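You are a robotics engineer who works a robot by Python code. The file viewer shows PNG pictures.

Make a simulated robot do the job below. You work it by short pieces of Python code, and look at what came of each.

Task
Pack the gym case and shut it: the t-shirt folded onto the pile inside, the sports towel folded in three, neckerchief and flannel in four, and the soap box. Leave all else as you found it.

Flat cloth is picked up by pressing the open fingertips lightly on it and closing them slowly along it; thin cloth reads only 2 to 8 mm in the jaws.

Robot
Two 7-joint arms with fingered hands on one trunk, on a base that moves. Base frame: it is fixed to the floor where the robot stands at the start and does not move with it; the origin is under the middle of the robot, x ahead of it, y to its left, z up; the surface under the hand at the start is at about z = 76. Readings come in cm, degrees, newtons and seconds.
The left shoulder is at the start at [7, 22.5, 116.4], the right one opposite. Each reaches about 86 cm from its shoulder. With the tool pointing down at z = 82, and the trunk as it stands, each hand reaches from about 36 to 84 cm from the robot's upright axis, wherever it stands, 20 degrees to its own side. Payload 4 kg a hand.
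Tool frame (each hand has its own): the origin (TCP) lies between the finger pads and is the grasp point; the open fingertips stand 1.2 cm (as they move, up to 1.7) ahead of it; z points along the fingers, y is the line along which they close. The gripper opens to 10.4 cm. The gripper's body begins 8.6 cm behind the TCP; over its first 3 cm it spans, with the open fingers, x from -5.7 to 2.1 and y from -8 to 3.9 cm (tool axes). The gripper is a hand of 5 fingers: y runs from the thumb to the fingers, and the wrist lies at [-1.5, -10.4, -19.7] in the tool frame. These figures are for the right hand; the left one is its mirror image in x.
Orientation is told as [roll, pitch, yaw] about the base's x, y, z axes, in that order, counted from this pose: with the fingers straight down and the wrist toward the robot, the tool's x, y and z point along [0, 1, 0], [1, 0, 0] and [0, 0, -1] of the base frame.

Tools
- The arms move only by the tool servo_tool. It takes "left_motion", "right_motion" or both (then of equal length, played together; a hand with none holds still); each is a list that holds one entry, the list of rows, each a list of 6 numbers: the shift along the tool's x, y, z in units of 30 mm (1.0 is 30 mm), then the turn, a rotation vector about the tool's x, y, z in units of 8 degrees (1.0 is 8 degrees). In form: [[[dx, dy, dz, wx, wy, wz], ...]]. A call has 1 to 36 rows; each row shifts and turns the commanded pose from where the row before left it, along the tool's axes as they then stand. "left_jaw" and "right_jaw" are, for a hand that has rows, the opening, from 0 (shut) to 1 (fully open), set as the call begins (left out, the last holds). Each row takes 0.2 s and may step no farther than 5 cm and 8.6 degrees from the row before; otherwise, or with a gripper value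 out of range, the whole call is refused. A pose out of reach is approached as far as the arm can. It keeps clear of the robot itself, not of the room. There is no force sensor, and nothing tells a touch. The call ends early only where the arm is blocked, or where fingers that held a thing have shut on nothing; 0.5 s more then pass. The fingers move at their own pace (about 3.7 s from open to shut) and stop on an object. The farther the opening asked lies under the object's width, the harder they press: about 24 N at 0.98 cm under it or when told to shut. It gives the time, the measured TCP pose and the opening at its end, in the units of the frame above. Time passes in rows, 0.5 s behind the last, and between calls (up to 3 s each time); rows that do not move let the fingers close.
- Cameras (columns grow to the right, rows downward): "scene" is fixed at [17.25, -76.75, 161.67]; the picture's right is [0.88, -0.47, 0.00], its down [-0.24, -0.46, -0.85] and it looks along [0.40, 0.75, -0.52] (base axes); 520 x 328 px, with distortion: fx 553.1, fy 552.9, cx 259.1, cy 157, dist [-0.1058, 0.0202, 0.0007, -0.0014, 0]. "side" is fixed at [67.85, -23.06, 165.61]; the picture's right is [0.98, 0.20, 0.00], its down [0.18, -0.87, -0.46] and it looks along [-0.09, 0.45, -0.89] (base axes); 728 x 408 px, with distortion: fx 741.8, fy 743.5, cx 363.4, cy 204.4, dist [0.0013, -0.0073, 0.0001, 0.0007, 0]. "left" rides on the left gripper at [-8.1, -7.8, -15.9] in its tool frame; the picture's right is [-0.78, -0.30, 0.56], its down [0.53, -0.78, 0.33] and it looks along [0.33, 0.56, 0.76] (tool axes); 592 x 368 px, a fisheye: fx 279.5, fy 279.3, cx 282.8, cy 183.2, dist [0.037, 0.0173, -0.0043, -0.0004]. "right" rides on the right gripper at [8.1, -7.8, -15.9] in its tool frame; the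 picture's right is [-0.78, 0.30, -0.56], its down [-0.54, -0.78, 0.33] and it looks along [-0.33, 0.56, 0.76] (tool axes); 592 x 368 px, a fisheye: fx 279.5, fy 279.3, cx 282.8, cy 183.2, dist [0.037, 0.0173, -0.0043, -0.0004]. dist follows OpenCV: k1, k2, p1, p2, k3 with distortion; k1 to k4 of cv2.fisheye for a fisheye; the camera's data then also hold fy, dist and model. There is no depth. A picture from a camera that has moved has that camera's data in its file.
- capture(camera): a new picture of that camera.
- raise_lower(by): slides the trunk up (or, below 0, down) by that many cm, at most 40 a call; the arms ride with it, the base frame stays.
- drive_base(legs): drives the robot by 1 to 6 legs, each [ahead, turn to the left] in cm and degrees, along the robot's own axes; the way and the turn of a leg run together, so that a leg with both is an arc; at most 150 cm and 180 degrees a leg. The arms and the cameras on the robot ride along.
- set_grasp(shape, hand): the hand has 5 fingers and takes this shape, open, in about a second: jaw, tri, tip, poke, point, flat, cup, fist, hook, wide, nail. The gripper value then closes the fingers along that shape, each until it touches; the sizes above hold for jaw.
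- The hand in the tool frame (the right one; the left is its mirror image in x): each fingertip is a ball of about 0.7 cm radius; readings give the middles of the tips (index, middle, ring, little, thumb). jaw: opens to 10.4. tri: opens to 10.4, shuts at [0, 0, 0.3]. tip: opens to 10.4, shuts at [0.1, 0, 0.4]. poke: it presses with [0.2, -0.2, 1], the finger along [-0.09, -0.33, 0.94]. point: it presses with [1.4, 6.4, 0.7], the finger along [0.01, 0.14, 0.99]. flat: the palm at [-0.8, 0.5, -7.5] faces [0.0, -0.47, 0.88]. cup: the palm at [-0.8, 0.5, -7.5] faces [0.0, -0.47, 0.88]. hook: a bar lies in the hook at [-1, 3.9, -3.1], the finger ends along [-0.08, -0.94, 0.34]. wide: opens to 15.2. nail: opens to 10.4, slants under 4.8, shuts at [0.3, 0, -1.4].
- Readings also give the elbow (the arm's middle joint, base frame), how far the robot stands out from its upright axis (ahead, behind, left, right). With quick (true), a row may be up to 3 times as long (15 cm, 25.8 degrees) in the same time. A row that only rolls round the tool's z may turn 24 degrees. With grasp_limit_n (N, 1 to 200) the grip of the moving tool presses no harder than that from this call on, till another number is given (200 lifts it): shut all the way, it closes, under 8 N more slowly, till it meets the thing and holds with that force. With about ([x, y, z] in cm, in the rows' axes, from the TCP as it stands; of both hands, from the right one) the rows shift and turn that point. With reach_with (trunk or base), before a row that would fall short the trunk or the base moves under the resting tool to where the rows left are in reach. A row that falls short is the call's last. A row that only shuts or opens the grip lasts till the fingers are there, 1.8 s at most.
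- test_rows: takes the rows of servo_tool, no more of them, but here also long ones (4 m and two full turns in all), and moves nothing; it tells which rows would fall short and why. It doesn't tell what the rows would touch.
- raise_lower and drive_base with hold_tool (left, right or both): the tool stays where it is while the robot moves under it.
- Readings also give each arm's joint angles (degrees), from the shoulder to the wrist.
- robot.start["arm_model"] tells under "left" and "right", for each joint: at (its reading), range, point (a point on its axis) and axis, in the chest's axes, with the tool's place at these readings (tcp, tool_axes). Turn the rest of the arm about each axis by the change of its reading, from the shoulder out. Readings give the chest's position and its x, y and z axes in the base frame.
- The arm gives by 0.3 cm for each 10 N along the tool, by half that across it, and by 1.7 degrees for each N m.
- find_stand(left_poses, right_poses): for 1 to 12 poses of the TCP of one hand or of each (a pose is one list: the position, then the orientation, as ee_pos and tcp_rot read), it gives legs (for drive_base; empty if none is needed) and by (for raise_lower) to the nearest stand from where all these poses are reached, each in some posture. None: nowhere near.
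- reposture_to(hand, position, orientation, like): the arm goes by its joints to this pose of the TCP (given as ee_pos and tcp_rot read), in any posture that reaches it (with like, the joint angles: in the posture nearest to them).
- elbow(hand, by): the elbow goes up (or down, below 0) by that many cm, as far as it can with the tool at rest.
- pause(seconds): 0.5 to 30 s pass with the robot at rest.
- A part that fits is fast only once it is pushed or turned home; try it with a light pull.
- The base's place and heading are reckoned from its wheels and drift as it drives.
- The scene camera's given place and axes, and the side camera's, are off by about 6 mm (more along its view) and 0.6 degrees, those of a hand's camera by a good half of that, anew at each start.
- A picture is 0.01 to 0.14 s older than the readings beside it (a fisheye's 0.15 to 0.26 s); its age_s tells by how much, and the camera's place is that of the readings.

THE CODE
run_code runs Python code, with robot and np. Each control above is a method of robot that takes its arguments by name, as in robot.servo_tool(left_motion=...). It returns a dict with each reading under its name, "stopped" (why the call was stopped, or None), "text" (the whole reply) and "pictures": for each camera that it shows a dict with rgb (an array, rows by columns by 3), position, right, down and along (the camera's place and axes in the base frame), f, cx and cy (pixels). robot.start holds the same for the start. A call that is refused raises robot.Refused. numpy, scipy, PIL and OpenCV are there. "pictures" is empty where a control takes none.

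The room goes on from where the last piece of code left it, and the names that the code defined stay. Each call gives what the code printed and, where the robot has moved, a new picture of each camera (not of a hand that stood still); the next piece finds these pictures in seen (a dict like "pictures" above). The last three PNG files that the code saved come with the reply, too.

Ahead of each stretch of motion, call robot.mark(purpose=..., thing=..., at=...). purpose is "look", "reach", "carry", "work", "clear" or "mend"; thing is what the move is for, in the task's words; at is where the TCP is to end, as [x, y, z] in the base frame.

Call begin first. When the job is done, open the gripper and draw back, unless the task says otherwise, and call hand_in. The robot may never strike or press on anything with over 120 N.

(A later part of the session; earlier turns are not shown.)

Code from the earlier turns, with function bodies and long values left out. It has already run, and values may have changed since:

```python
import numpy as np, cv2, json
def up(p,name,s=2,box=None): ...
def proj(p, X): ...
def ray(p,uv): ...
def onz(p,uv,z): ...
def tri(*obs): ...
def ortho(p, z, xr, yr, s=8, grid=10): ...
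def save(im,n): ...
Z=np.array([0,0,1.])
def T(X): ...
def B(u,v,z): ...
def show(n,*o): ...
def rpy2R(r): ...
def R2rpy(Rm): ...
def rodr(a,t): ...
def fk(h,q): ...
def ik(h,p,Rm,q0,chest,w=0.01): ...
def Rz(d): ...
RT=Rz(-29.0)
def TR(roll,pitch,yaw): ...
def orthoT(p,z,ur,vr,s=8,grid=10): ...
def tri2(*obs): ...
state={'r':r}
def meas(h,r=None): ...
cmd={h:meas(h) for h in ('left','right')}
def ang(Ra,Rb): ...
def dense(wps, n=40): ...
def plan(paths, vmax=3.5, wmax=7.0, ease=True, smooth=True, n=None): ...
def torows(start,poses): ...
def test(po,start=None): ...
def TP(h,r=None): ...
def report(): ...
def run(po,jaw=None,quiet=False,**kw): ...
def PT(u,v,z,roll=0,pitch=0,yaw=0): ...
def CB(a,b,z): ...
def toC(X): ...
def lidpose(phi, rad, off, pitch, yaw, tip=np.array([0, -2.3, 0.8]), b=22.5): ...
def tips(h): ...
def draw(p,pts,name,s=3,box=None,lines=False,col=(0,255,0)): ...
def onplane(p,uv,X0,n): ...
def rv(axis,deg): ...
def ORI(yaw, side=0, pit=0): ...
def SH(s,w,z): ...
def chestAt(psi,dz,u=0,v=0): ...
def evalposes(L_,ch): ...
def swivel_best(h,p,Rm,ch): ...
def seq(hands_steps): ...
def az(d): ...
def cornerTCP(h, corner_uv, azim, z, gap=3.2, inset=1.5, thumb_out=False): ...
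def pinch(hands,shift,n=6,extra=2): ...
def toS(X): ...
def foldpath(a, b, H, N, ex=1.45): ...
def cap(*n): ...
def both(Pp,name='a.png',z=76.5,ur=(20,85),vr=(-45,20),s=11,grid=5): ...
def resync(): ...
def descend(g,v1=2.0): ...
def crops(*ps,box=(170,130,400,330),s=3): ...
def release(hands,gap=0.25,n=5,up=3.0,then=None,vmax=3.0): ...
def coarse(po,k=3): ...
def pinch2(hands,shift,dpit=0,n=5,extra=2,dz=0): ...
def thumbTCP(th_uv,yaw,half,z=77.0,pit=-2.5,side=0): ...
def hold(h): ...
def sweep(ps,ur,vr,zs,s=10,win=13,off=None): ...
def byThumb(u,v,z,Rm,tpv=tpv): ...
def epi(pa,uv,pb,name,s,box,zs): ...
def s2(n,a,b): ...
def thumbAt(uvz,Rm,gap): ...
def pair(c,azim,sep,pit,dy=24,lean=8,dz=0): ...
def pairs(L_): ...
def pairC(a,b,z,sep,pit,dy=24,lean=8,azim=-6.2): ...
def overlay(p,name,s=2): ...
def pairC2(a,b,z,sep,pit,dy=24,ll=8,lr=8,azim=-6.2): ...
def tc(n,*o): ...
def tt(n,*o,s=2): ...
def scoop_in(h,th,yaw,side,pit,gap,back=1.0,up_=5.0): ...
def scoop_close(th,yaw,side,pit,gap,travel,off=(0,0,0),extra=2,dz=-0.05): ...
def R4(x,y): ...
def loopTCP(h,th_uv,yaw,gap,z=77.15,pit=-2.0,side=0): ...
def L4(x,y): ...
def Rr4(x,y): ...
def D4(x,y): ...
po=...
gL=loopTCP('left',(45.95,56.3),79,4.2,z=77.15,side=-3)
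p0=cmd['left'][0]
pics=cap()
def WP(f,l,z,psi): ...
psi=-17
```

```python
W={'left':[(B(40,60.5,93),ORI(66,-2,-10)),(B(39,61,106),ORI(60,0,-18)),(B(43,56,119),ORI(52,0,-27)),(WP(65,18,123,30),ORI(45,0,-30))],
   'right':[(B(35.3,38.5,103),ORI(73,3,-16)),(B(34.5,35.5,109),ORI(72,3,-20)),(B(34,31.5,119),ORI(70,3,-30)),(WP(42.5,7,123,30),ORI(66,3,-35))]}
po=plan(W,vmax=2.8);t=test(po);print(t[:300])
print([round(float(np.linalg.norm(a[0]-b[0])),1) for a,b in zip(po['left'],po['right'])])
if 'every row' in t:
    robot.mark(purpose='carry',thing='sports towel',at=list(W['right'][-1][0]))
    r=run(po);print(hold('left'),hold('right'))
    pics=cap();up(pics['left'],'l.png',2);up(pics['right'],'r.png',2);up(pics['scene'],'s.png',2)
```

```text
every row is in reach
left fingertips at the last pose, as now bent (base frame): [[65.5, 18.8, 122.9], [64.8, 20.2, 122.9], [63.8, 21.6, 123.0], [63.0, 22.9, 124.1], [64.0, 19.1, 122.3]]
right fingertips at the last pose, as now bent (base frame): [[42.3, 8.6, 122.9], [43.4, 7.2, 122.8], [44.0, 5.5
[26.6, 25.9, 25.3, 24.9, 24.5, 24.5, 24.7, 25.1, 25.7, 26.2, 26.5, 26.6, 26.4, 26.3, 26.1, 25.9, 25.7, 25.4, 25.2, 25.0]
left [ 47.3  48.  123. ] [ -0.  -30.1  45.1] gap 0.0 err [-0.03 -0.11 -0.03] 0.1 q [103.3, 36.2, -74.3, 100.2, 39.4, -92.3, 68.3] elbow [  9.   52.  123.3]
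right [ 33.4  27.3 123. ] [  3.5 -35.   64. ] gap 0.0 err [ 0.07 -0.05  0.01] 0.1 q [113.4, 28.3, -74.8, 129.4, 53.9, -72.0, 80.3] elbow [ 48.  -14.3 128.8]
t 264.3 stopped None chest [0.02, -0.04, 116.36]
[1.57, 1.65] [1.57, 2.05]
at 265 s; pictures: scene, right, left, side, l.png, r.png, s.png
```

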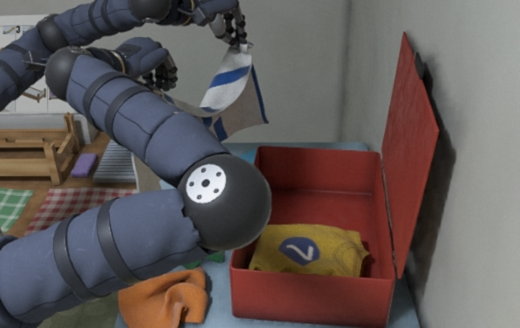

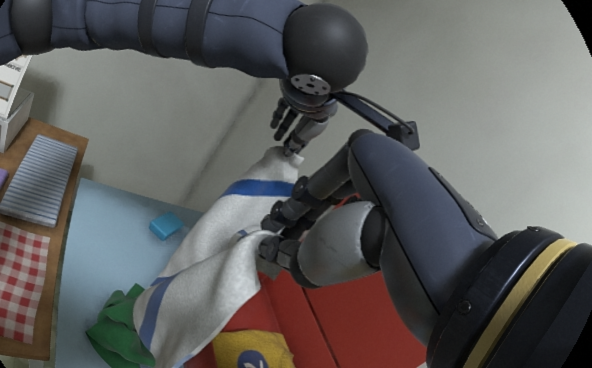

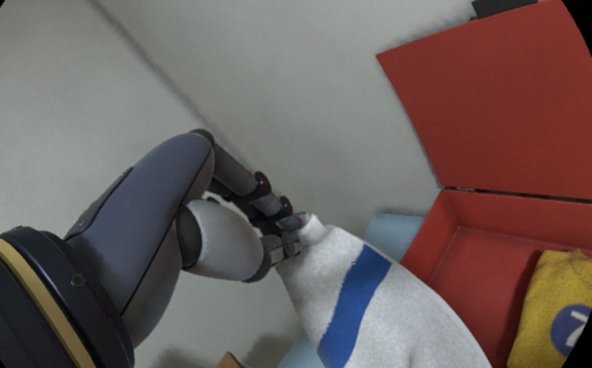

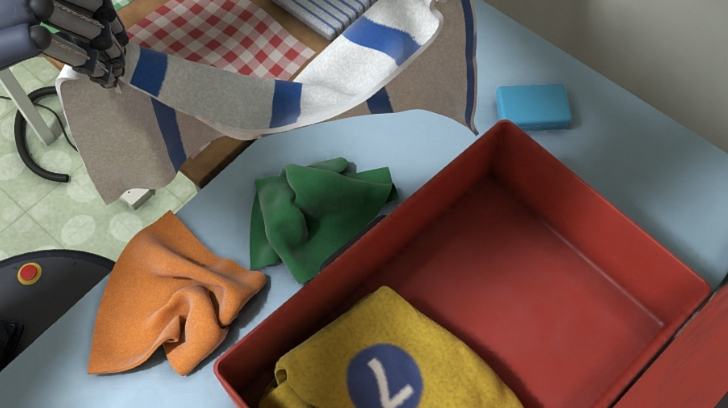

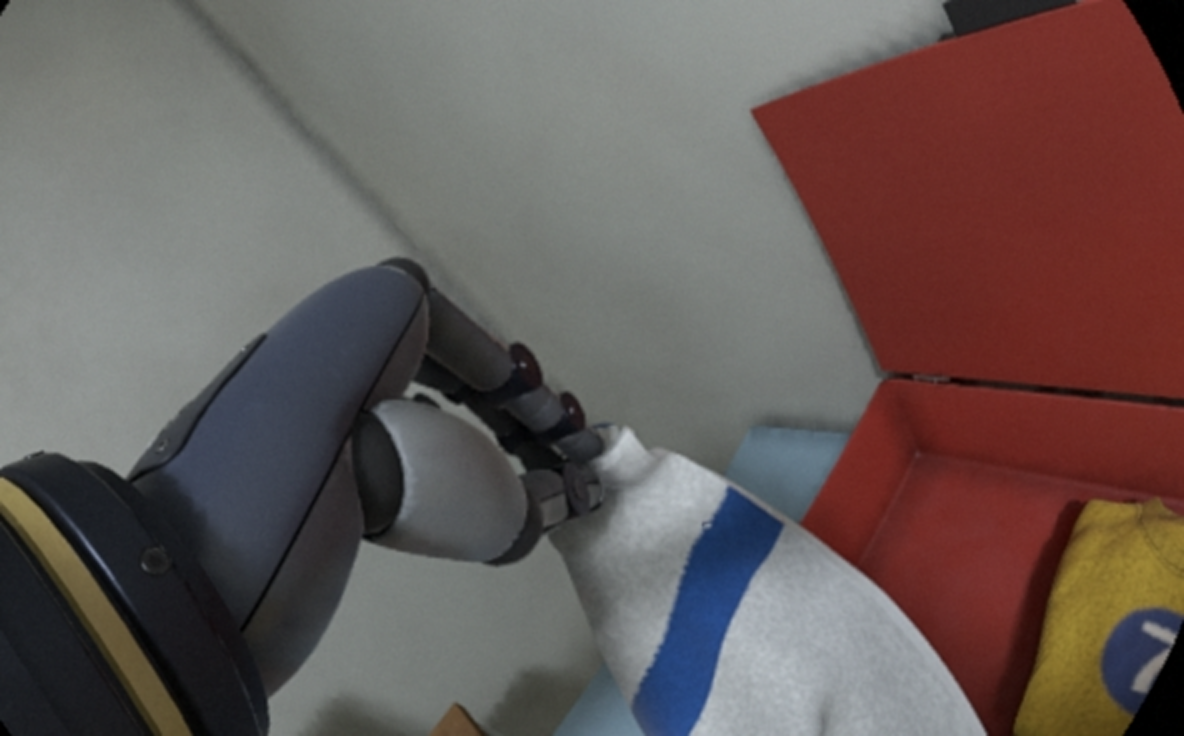

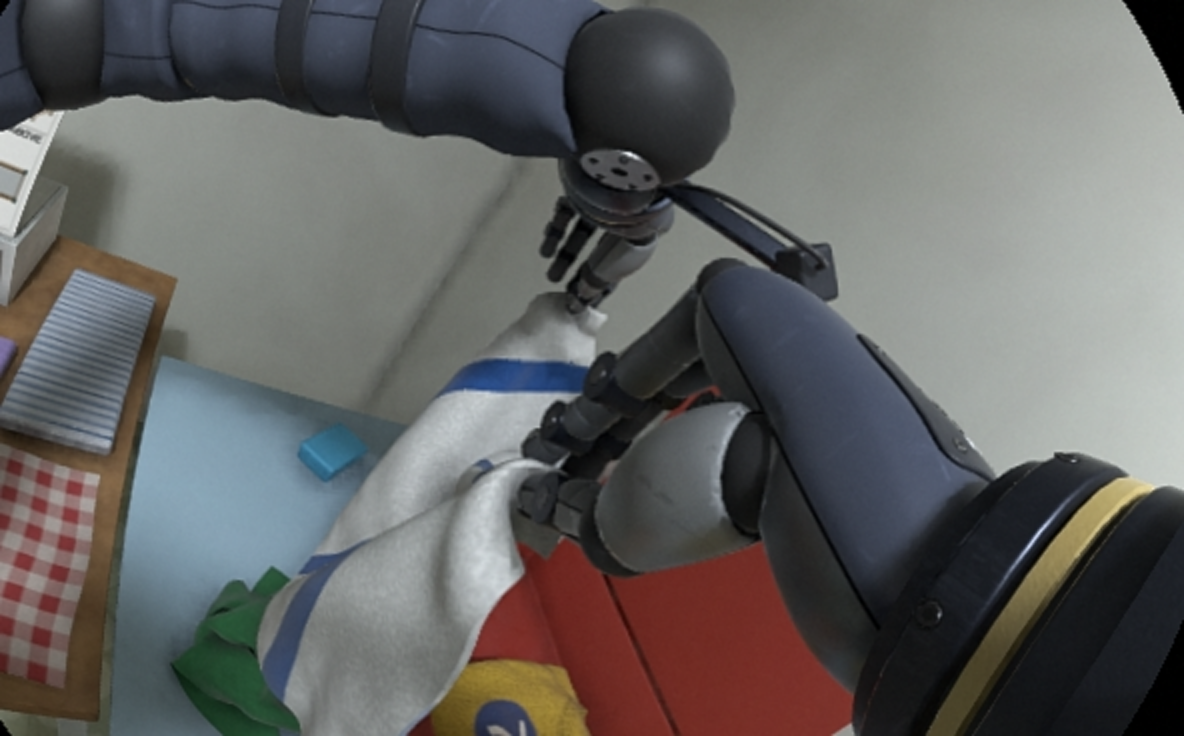

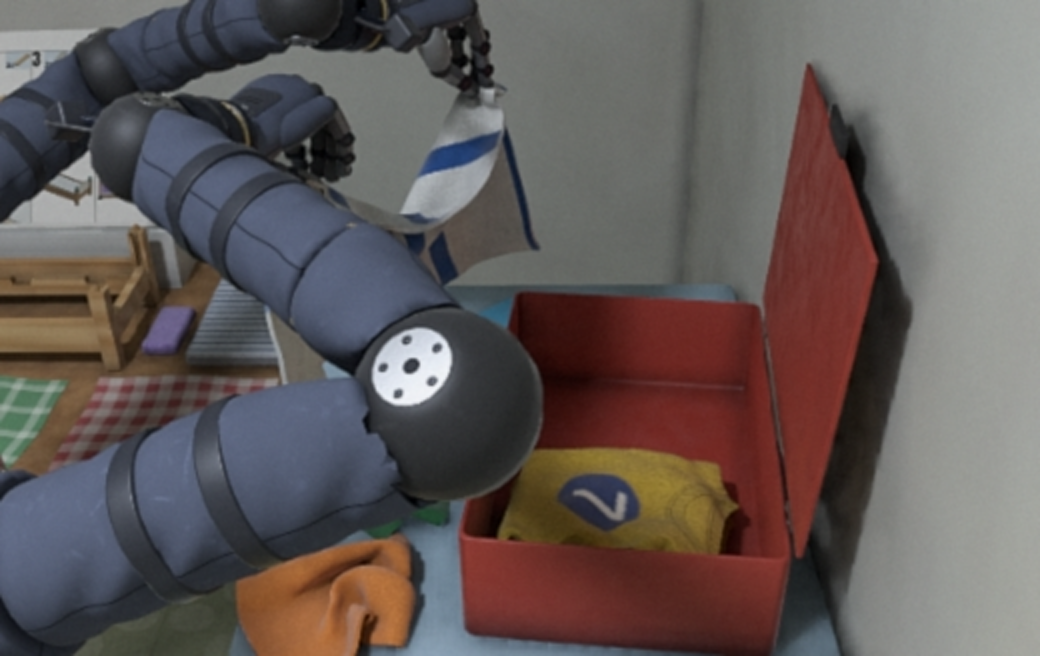

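```python
Lp,Rp,Dp,Sp=pics['left'],pics['right'],pics['side'],pics['scene']
b_=tt('B',(Sp,(540,250)),(Dp,(954,268)))
s_=tt('s3 bottom',(Sp,(447,283)),(Dp,(766,226)))
if min(b_[2],s_[2])>93:
    r=robot.drive_base(legs=[[0,-47]]);state['r']=r;resync();report();print(r['robot x, y, heading'],hold('left'),hold('right'))
    pics=cap();up(pics['left'],'l.png',2);up(pics['right'],'r.png',2)
```

```text
B [ 52.8  50.6 103.7] [0.05, 0.05]
s3 bottom [ 42.6  48.2 100.7] [0.13, 0.13]
left [ 67.3  -2.  123. ] [ -0.1 -30.   -1.8] gap 0.0 err [0. 0. 0.] 0.0 q [103.3, 36.0, -74.1, 100.2, 39.4, -92.5, 68.4] elbow [ 44.3  28.6 123.3]
right [ 42.7  -5.8 123. ] [  3.5 -35.   17. ] gap 0.0 err [0. 0. 0.] 0.0 q [113.4, 28.2, -74.8, 129.4, 53.8, -72.0, 80.3] elbow [ 22.2 -44.8 128.7]
t 271.0 stopped None chest [0.01, -0.05, 116.36]
[-0.05, -0.05, -45.8] [1.45, 1.54] [1.64, 1.9]
at 272 s; pictures: scene, right, left, side, l.png, r.png
```

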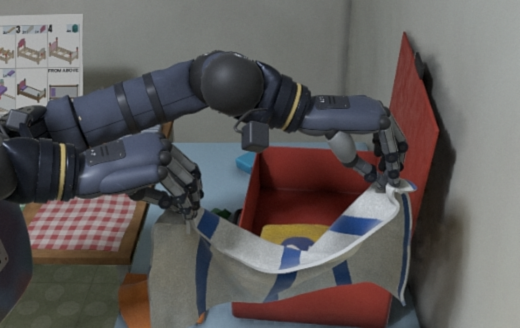

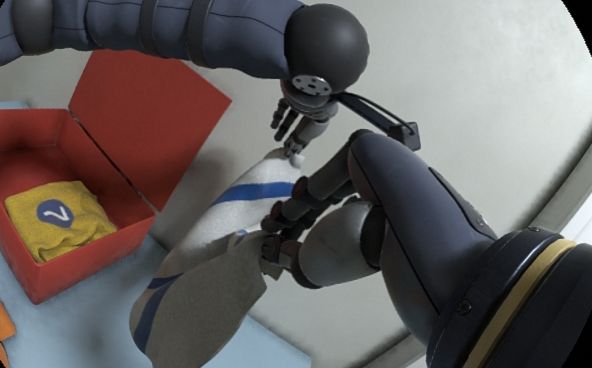

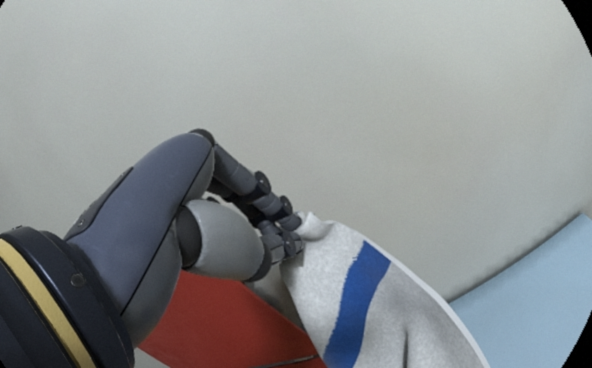

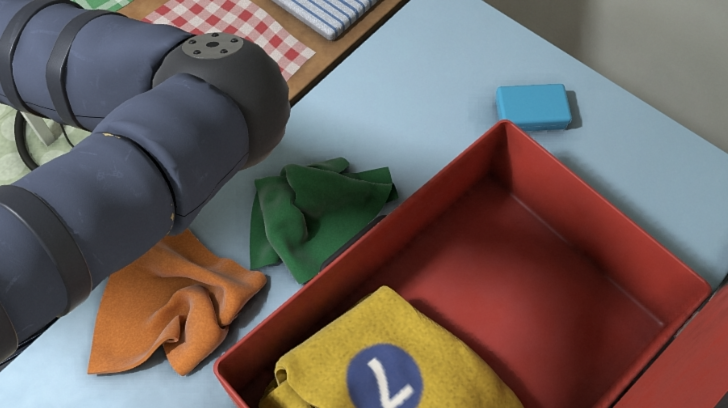

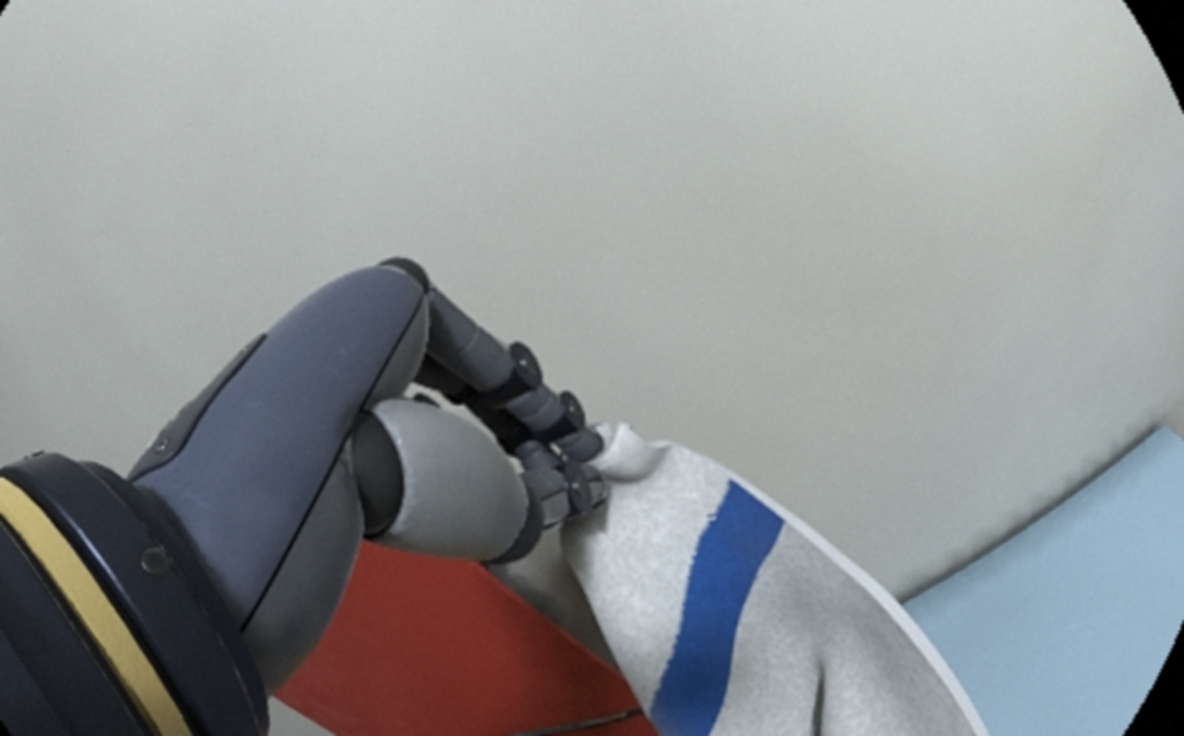

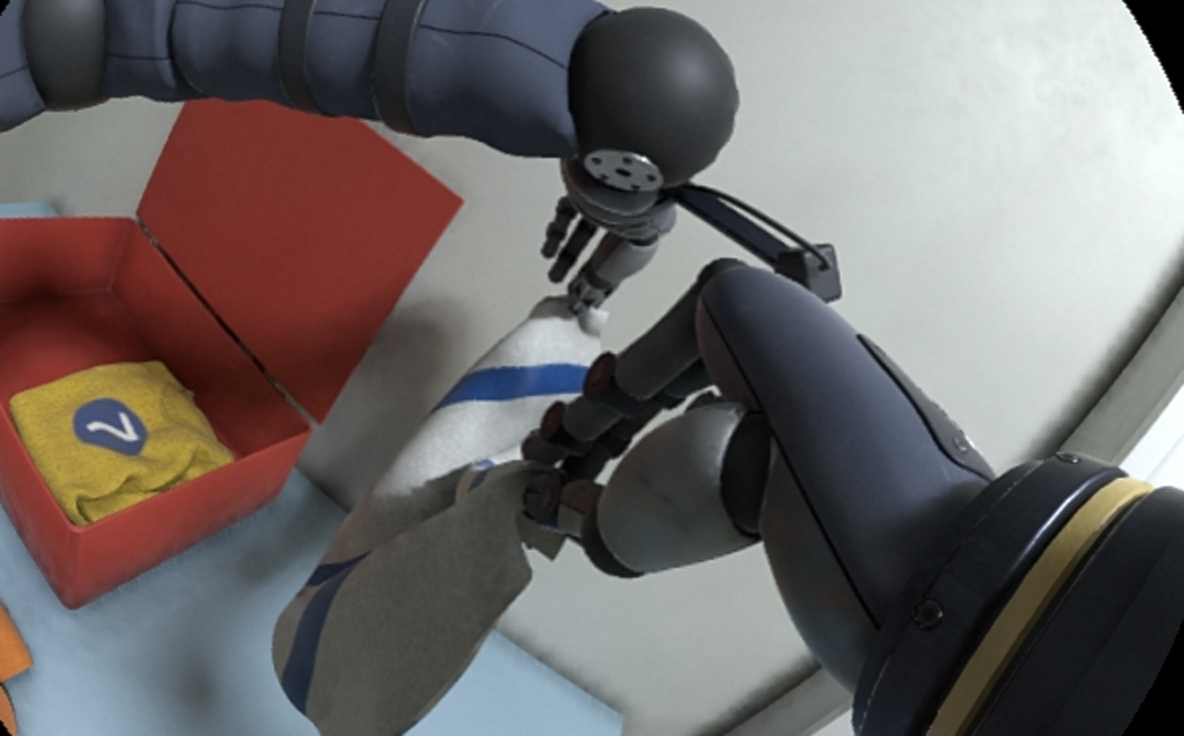

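```python
psi=-17
W={'right':[(WP(43,10,112,psi),ORI(psi+30,3,-28)),(WP(43,10,101.5,psi),ORI(psi+25,3,-20)),(WP(43,7,96.5,psi),ORI(psi+20,3,-16)),(WP(43,0.5,90.3,psi),ORI(psi+15,3,-11)),(WP(43,-6,84,psi),ORI(psi+9,2,-7)),(WP(43,-11.5,78.7,psi),ORI(psi+5,0,-4))],
   'left':[(WP(68.5,12.5,112,psi),ORI(psi+6,0,-27)),(WP(71,10.5,101.5,psi),ORI(psi-2,0,-24)),(WP(72,7,96.5,psi),ORI(psi-6,0,-23)),(WP(72.6,0.5,90.3,psi),ORI(psi-12,0,-22)),(WP(73,-6,84,psi),ORI(psi-17,0,-22)),(WP(73.2,-11,78.9,psi),ORI(psi-20,-3,-24))]}
po=plan(W,vmax=2.8);t=test(po);print(t[:300])
if 'every row' in t:
    robot.mark(purpose='work',thing='sports towel',at=list(W['right'][-1][0]))
    r=run(po);print(hold('left'),hold('right'))
    pics=cap('left','right');up(pics['left'],'l.png',2);up(pics['right'],'r.png',2)
    both(pics,'a.png',z=76.6,ur=(25,84),vr=(-42,12),s=11,grid=5)
```

```text
every row is in reach
left fingertips at the last pose, as now bent (base frame): [[42.6, -61.2, 78.7], [44.1, -60.3, 78.7], [45.4, -59.1, 78.7], [46.7, -58.2, 79.8], [42.5, -59.9, 78.4]]
right fingertips at the last pose, as now bent (base frame): [[22.4, -38.6, 78.4], [21.4, -40.0, 78.3], [19.8, -
left [ 66.8 -31.9  78.9] [ -3.4 -24.1 -35.5] gap 0.0 err [-0.01  0.04  0.02] 0.2 q [63.7, -4.5, -87.4, 41.5, 10.2, -27.6, 72.5] elbow [ 40.1   6.5 102. ]
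right [ 37.7 -23.5  78.7] [ -0.1  -3.9 -12. ] gap 0.0 err [-0.02  0.04  0.03] 0.1 q [78.5, 40.1, -119.1, 127.7, 16.0, -74.5, 105.5] elbow [ 18.9 -50.1 110.2]
t 280.4 stopped None chest [0.04, -0.0, 116.43]
[1.44, 1.67] [1.67, 1.75]
at 280 s; pictures: scene, right, left, side, l.png, r.png, a.png
```

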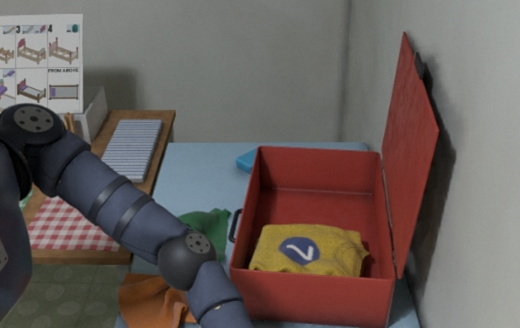

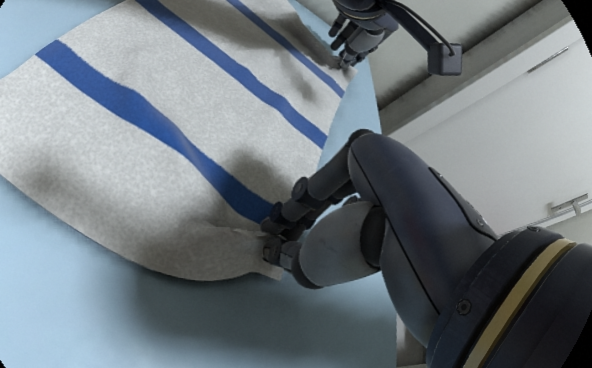

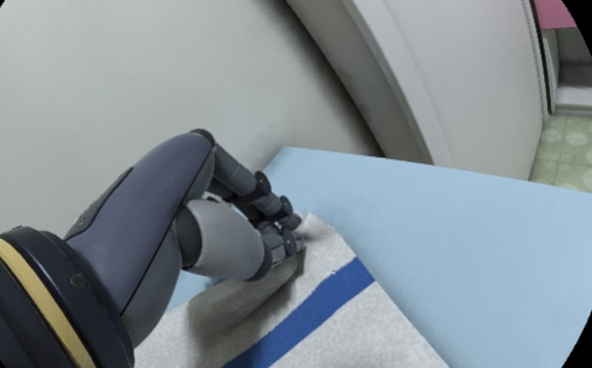

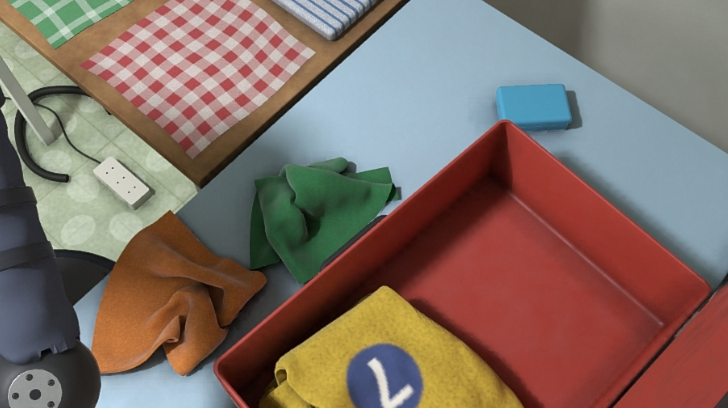

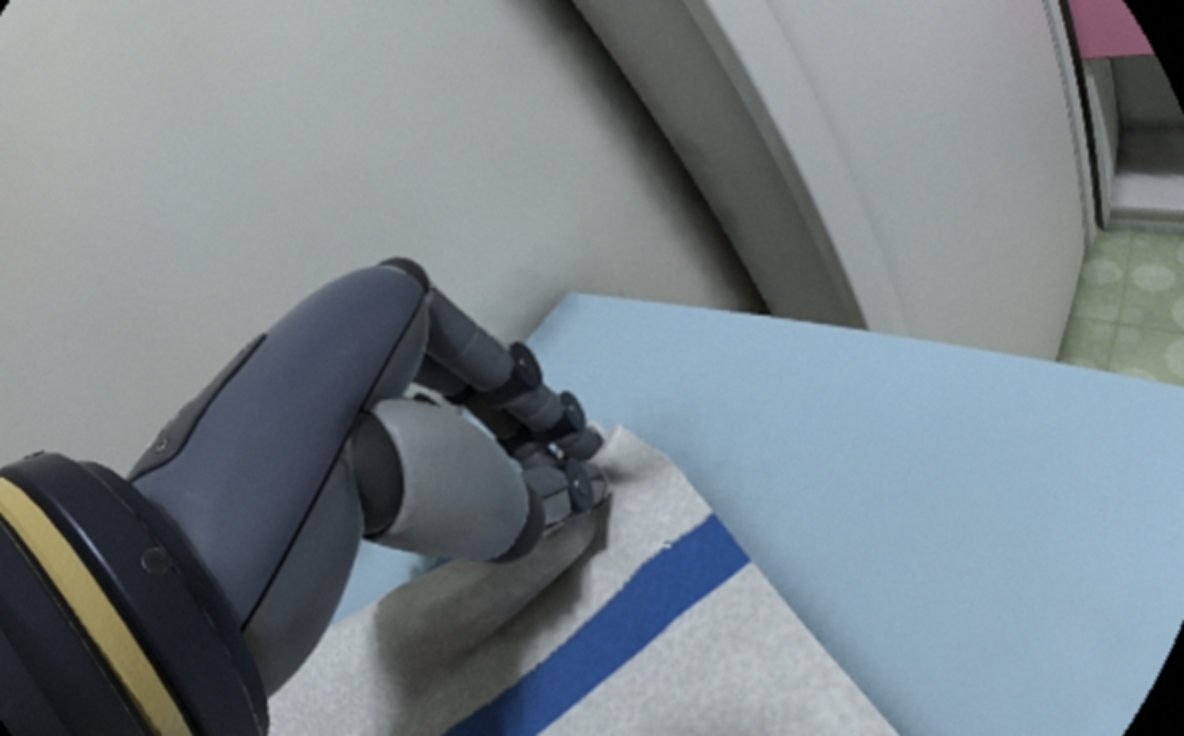

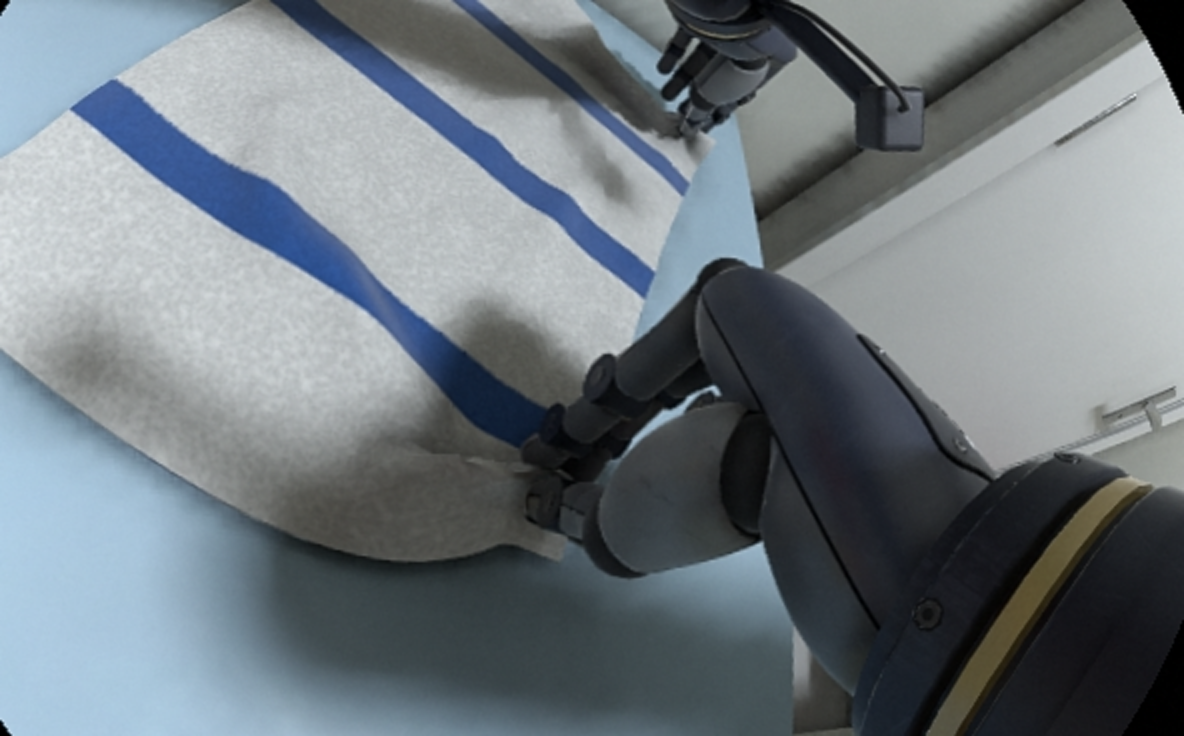

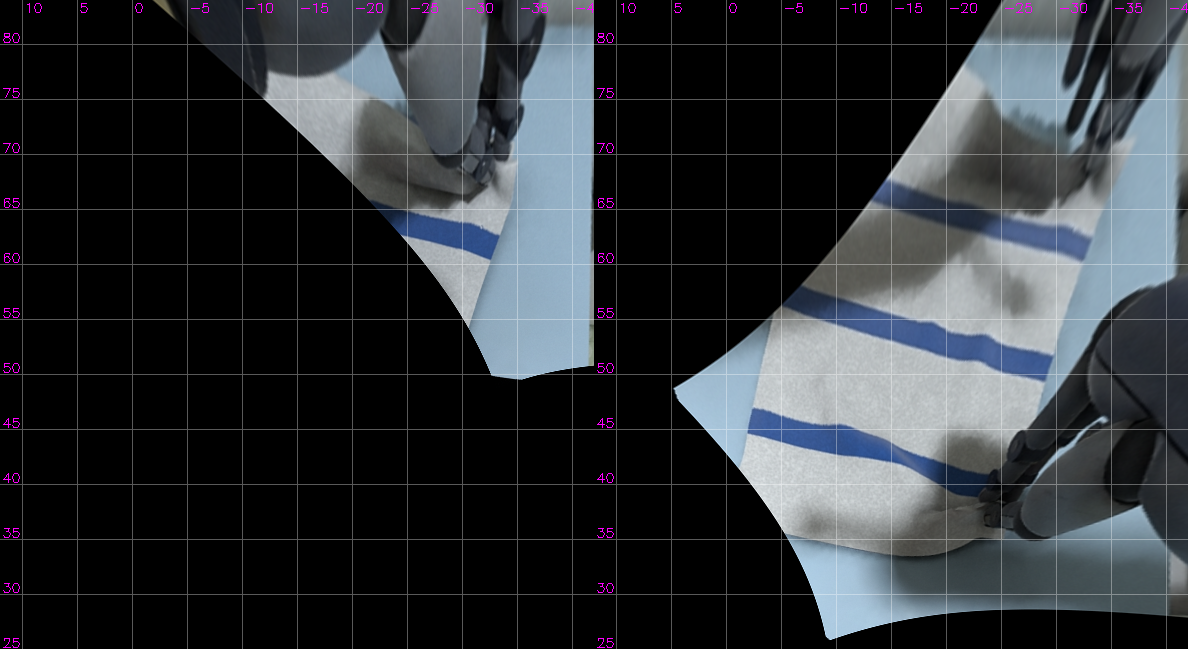

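```python
gL=loopTCP('left',(37.3,-2.0),-15,4.2,z=77.15,side=-2)
rp=cmd['right'][0]
po,j=release(['left'],gap=4.2/10.4,n=4,up=4.0)
po['right']=[cmd['right']]*len(po['left'])
c0=dict(cmd);cmd['left']=po['left'][-1]
p2=plan({'left':[(B(60,-17,90),ORI(-28,-3,-18)),(B(46,-2,88),ORI(-18,-3,-8))],'right':[(rp,ORI(-8,3,-4)),(rp,ORI(-5,6,-4))]},vmax=3.4);cmd.update(c0)
for h in po: po[h]+=p2[h]
t=test({'left':po['left']+[gL],'right':po['right']+[po['right'][-1]]});print(t[:300])
if 'every row' in t:
    robot.mark(purpose='reach',thing='sports towel',at=list(gL[0]))
    r=run(po,j);print(hold('right'))
    pics=cap('left','right');up(pics['left'],'l.png',2);up(pics['right'],'r.png',2)
    both(pics,'a.png',z=76.5,ur=(25,84),vr=(-42,12),s=11,grid=5)
```

```text
every row is in reach
left fingertips at the last pose, as now bent (base frame): [[33.7, -22.8, 76.7], [34.7, -21.3, 76.8], [35.6, -19.8, 77.0], [36.8, -18.8, 78.2], [33.1, -21.5, 76.8]]
right fingertips at the last pose, as now bent (base frame): [[22.2, -38.4, 78.5], [21.5, -39.9, 78.2], [20.1, -
left [46. -2. 88.] [ -2.9  -7.8 -17.4] gap 4.07 err [0.04 0.02 0.02] 0.3 q [64.9, 46.6, -87.8, 135.6, 21.8, -86.9, 89.6] elbow [ 40.8  34.7 106.3]
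right [ 37.8 -23.6  78.7] [ 6.1 -3.8 -5.6] gap 0.0 err [ 0.03 -0.02  0.02] 0.3 q [79.1, 46.6, -119.9, 127.4, 12.8, -59.9, 101.9] elbow [ 15.9 -52.1 110.9]
t 286.0 stopped None chest [0.01, -0.06, 116.45]
[1.63, 1.83]
at 286 s; pictures: scene, right, left, side, l.png, r.png, a.png
```

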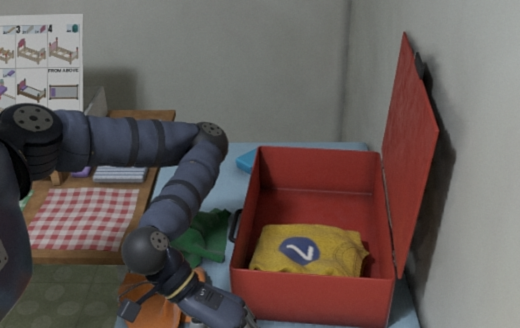

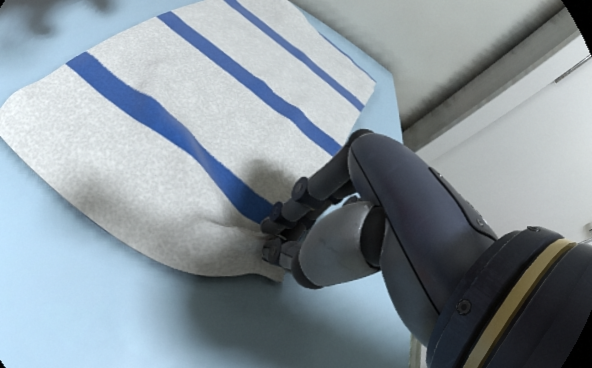

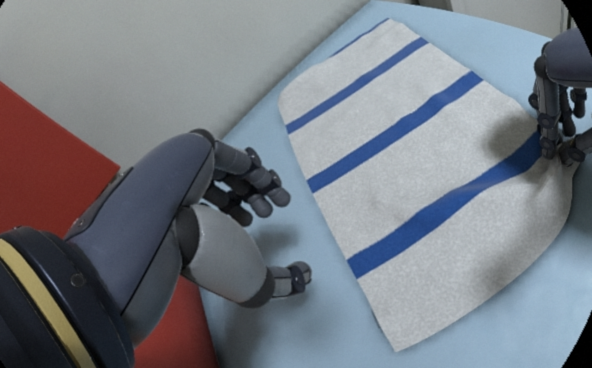

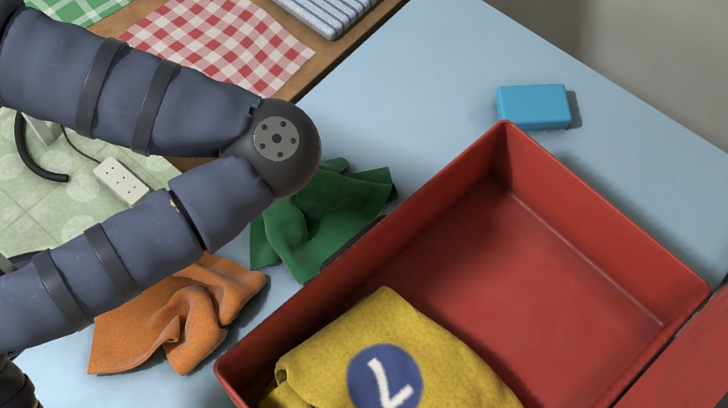

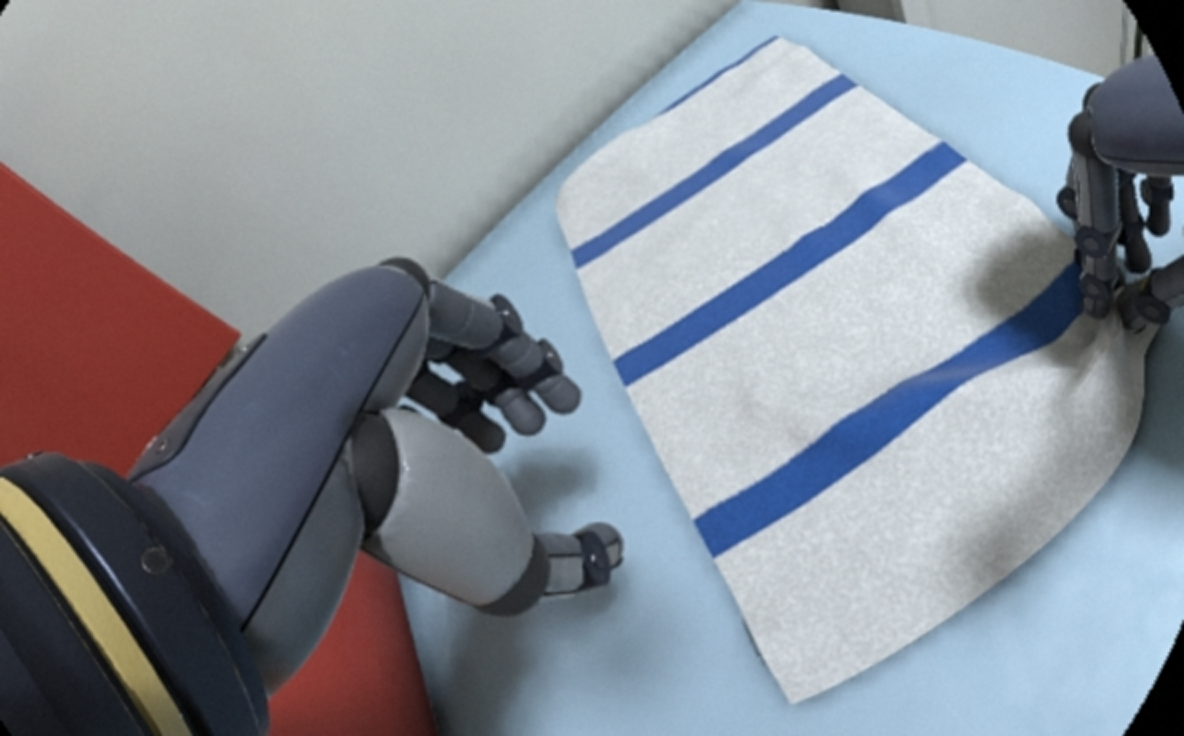

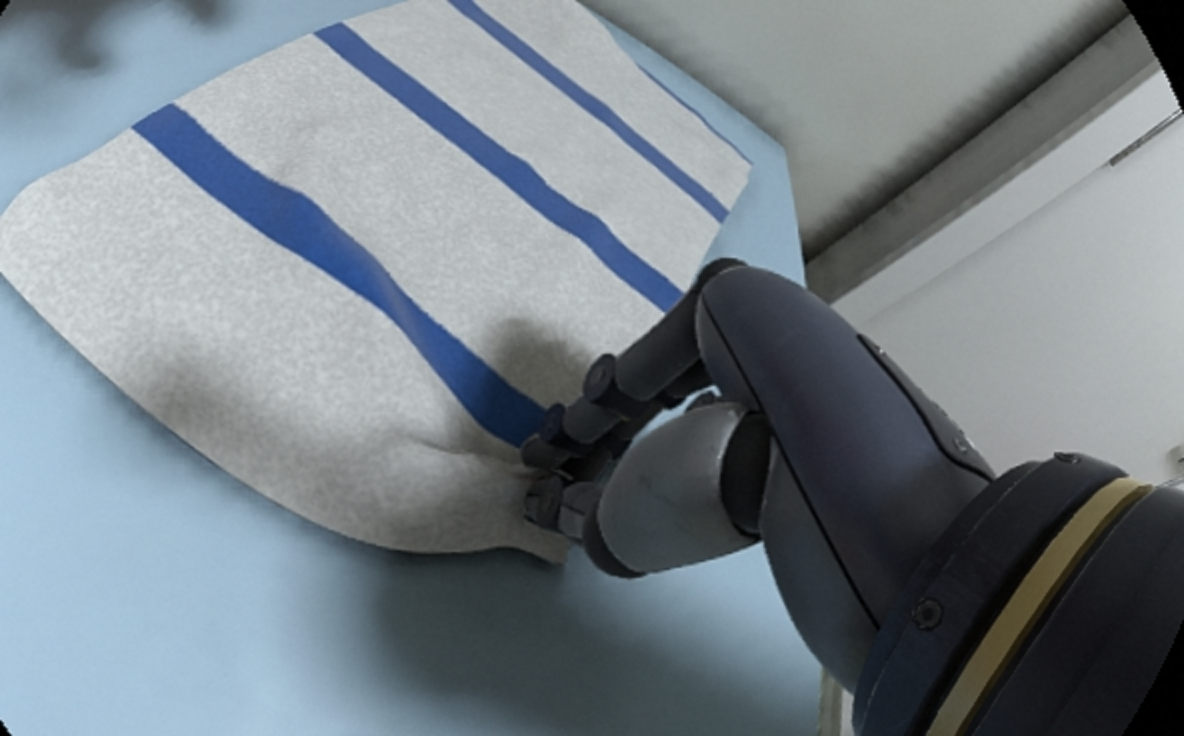

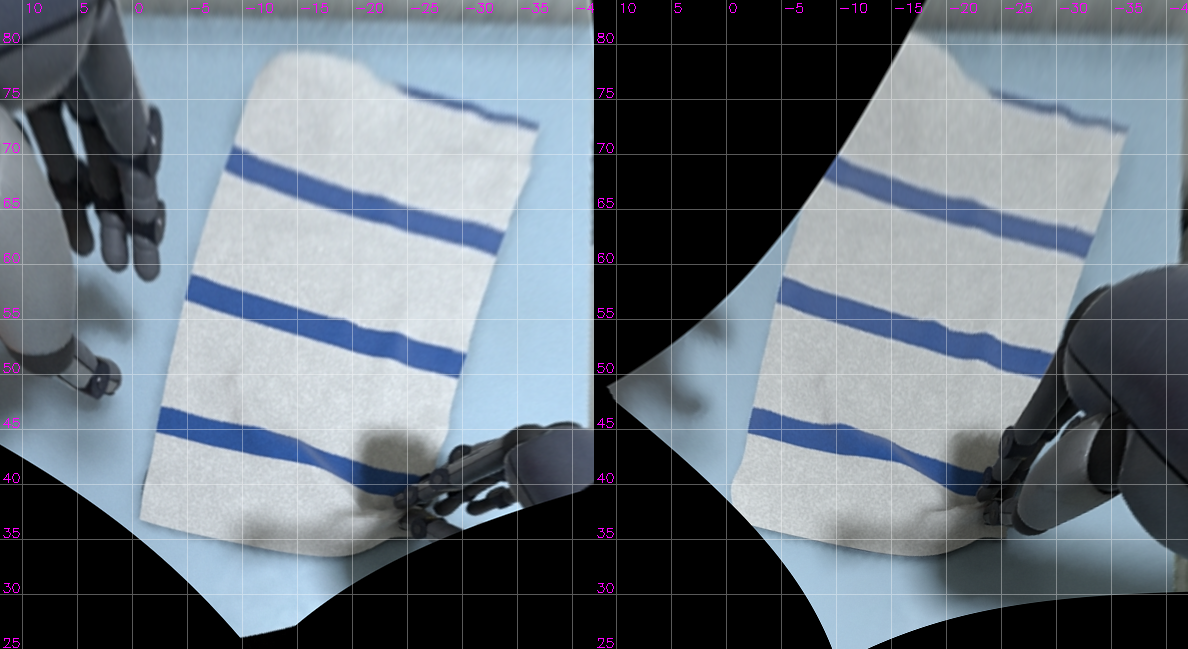

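```python
gL=loopTCP('left',(37.65,-2.8),-13,4.2,z=77.15,side=-3)
d=descend({'left':gL},v1=2.4);d['right']=[(cmd['right'][0],ORI(-3,8,-4))]*len(d['left'])
t=test(d);print(t[:200])
if 'every row' in t:
    r=run(d);print([T(t).tolist() for t in tips('left')])
    r=pinch2(['left'],-1.0,n=7,extra=2);print(hold('left'),hold('right'))
    pics=cap('left','right');up(pics['left'],'l.png',2);up(pics['right'],'r.png',2)
```

```text
every row is in reach
left fingertips at the last pose, as now bent (base frame): [[35.5, -24.9, 76.8], [36.6, -23.7, 76.8], [37.7, -22.4, 77.1], [38.8, -21.4, 78.2], [31.6, -20.7, 76.7]]
right finger
left [40.5 -3.5 77.5] [ -3.3  -2.1 -12.9] gap 4.13 err [ 0.01 -0.03  0.32] 0.3 q [52.9, 37.9, -95.7, 128.3, 10.2, -89.3, 99.6] elbow [39.4 31.1 99.8]
right [ 37.7 -23.5  78.8] [ 7.9 -4.2 -3.9] gap 0.0 err [-0.1   0.04  0.11] 0.4 q [79.1, 48.5, -120.0, 127.4, 11.8, -55.9, 101.2] elbow [ 14.9 -52.7 111. ]
t 288.3 stopped None chest [-0.04, 0.03, 116.35]
[[43.1, -4.7, 77.2], [43.4, -3.1, 77.1], [43.9, -1.3, 77.4], [44.3, 0.0, 78.6], [37.7, -2.7, 77.0]]
left [41.4 -3.7 77.5] [ -3.3  -2.3 -13. ] gap 0.0 err [-0.02 -0.02  0.32] 0.4 q [53.3, 38.1, -95.0, 127.0, 10.8, -88.0, 98.7] elbow [39.5 31.1 99.9]
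right [ 37.7 -23.5  78.8] [ 7.9 -4.2 -3.9] gap 0.0 err [-0.1   0.02  0.11] 0.4 q [79.2, 48.5, -120.0, 127.5, 11.8, -55.9, 101.2] elbow [ 14.9 -52.7 111. ]
t 290.6 stopped None chest [-0.04, 0.02, 116.33]
left [[-0.72, 0.05, 0.32], [1.06, 0.23, 0.37], [2.84, -0.03, 0.09], [4.16, 0.17, -1.21], [0.28, -1.48, 0.27]]
[1.83, 1.88] [1.63, 1.83]
at 291 s; pictures: scene, left, side, l.png, r.png
```

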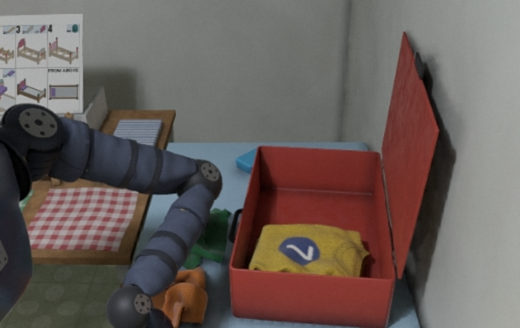

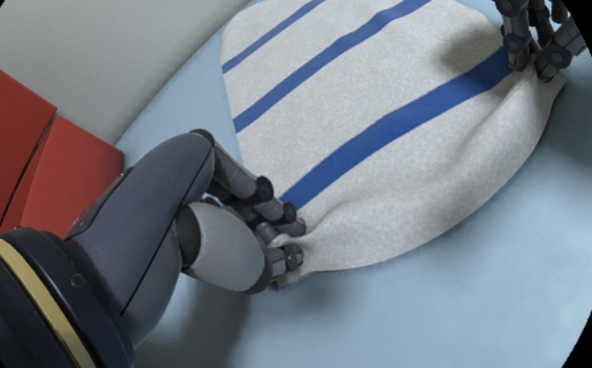

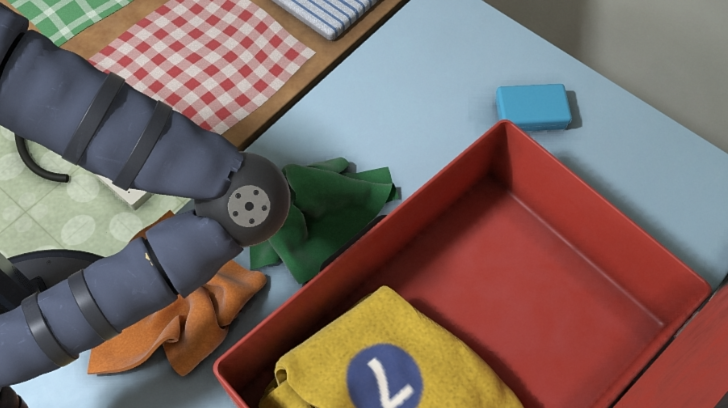

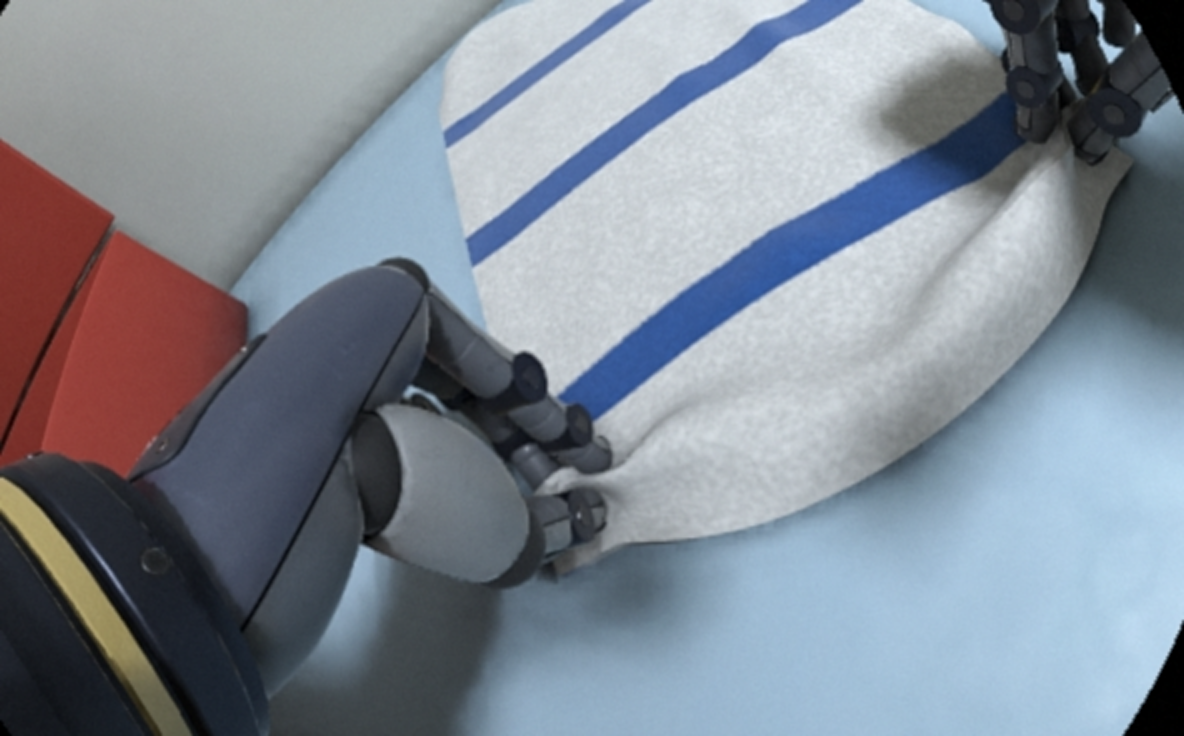

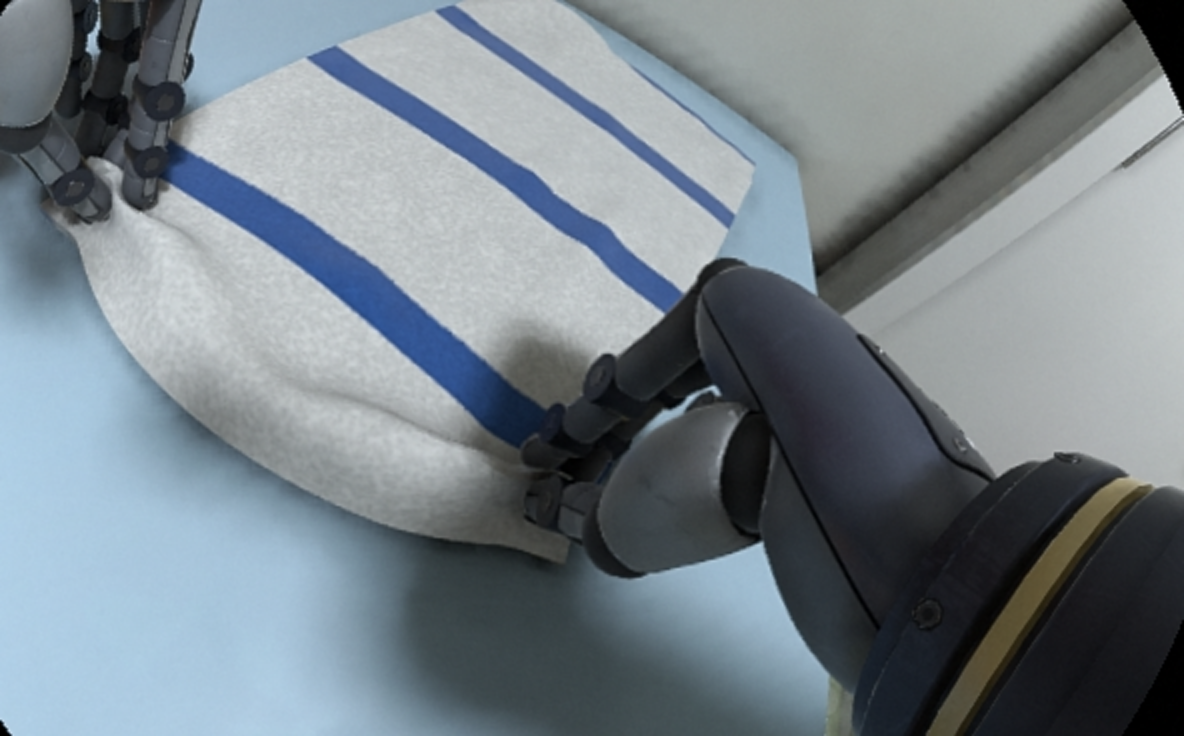

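```python
eL=(B(57.6,-7.5,79.8),ORI(-17,-5,10));eR=(B(52.3,-27.7,79.8),ORI(-10,6,10))
po={'left':foldpath(cmd['left'],eL,7.0,15),'right':foldpath(cmd['right'],eR,6.5,15)}
t=test(po);print(t[:200])
if 'every row' in t:
    robot.mark(purpose='work',thing='sports towel',at=list(eR[0]))
    r=run(po);print(hold('left'),hold('right'))
    pics=cap('left','right');up(pics['left'],'l.png',2);up(pics['right'],'r.png',2)
    both(pics,'a.png',z=77.5,ur=(35,84),vr=(-42,5),s=13,grid=5)
```

```text
every row is in reach
left fingertips at the last pose, as now bent (base frame): [[46.3, -34.9, 79.4], [47.7, -33.8, 79.4], [48.8, -32.5, 79.6], [50.1, -31.7, 80.6], [45.9, -33.2, 79.7]]
right finger
left [57.6 -7.4 79.8] [ -4.9   9.7 -17.7] gap 0.0 err [-0.04  0.1   0.  ] 0.3 q [65.6, 32.8, -83.6, 93.1, 46.2, -67.6, 67.2] elbow [ 43.2  27.3 104.7]
right [ 52.3 -27.6  79.9] [ 6.3  9.8 -9. ] gap 0.0 err [0.   0.11 0.06] 0.3 q [91.5, 30.8, -120.5, 90.8, 63.9, -41.8, 71.5] elbow [ 23.7 -46.8 116.2]
t 294.2 stopped None chest [0.03, -0.01, 116.44]
[1.67, 1.78] [1.72, 1.96]
at 294 s; pictures: scene, right, left, side, l.png, r.png, a.png
```

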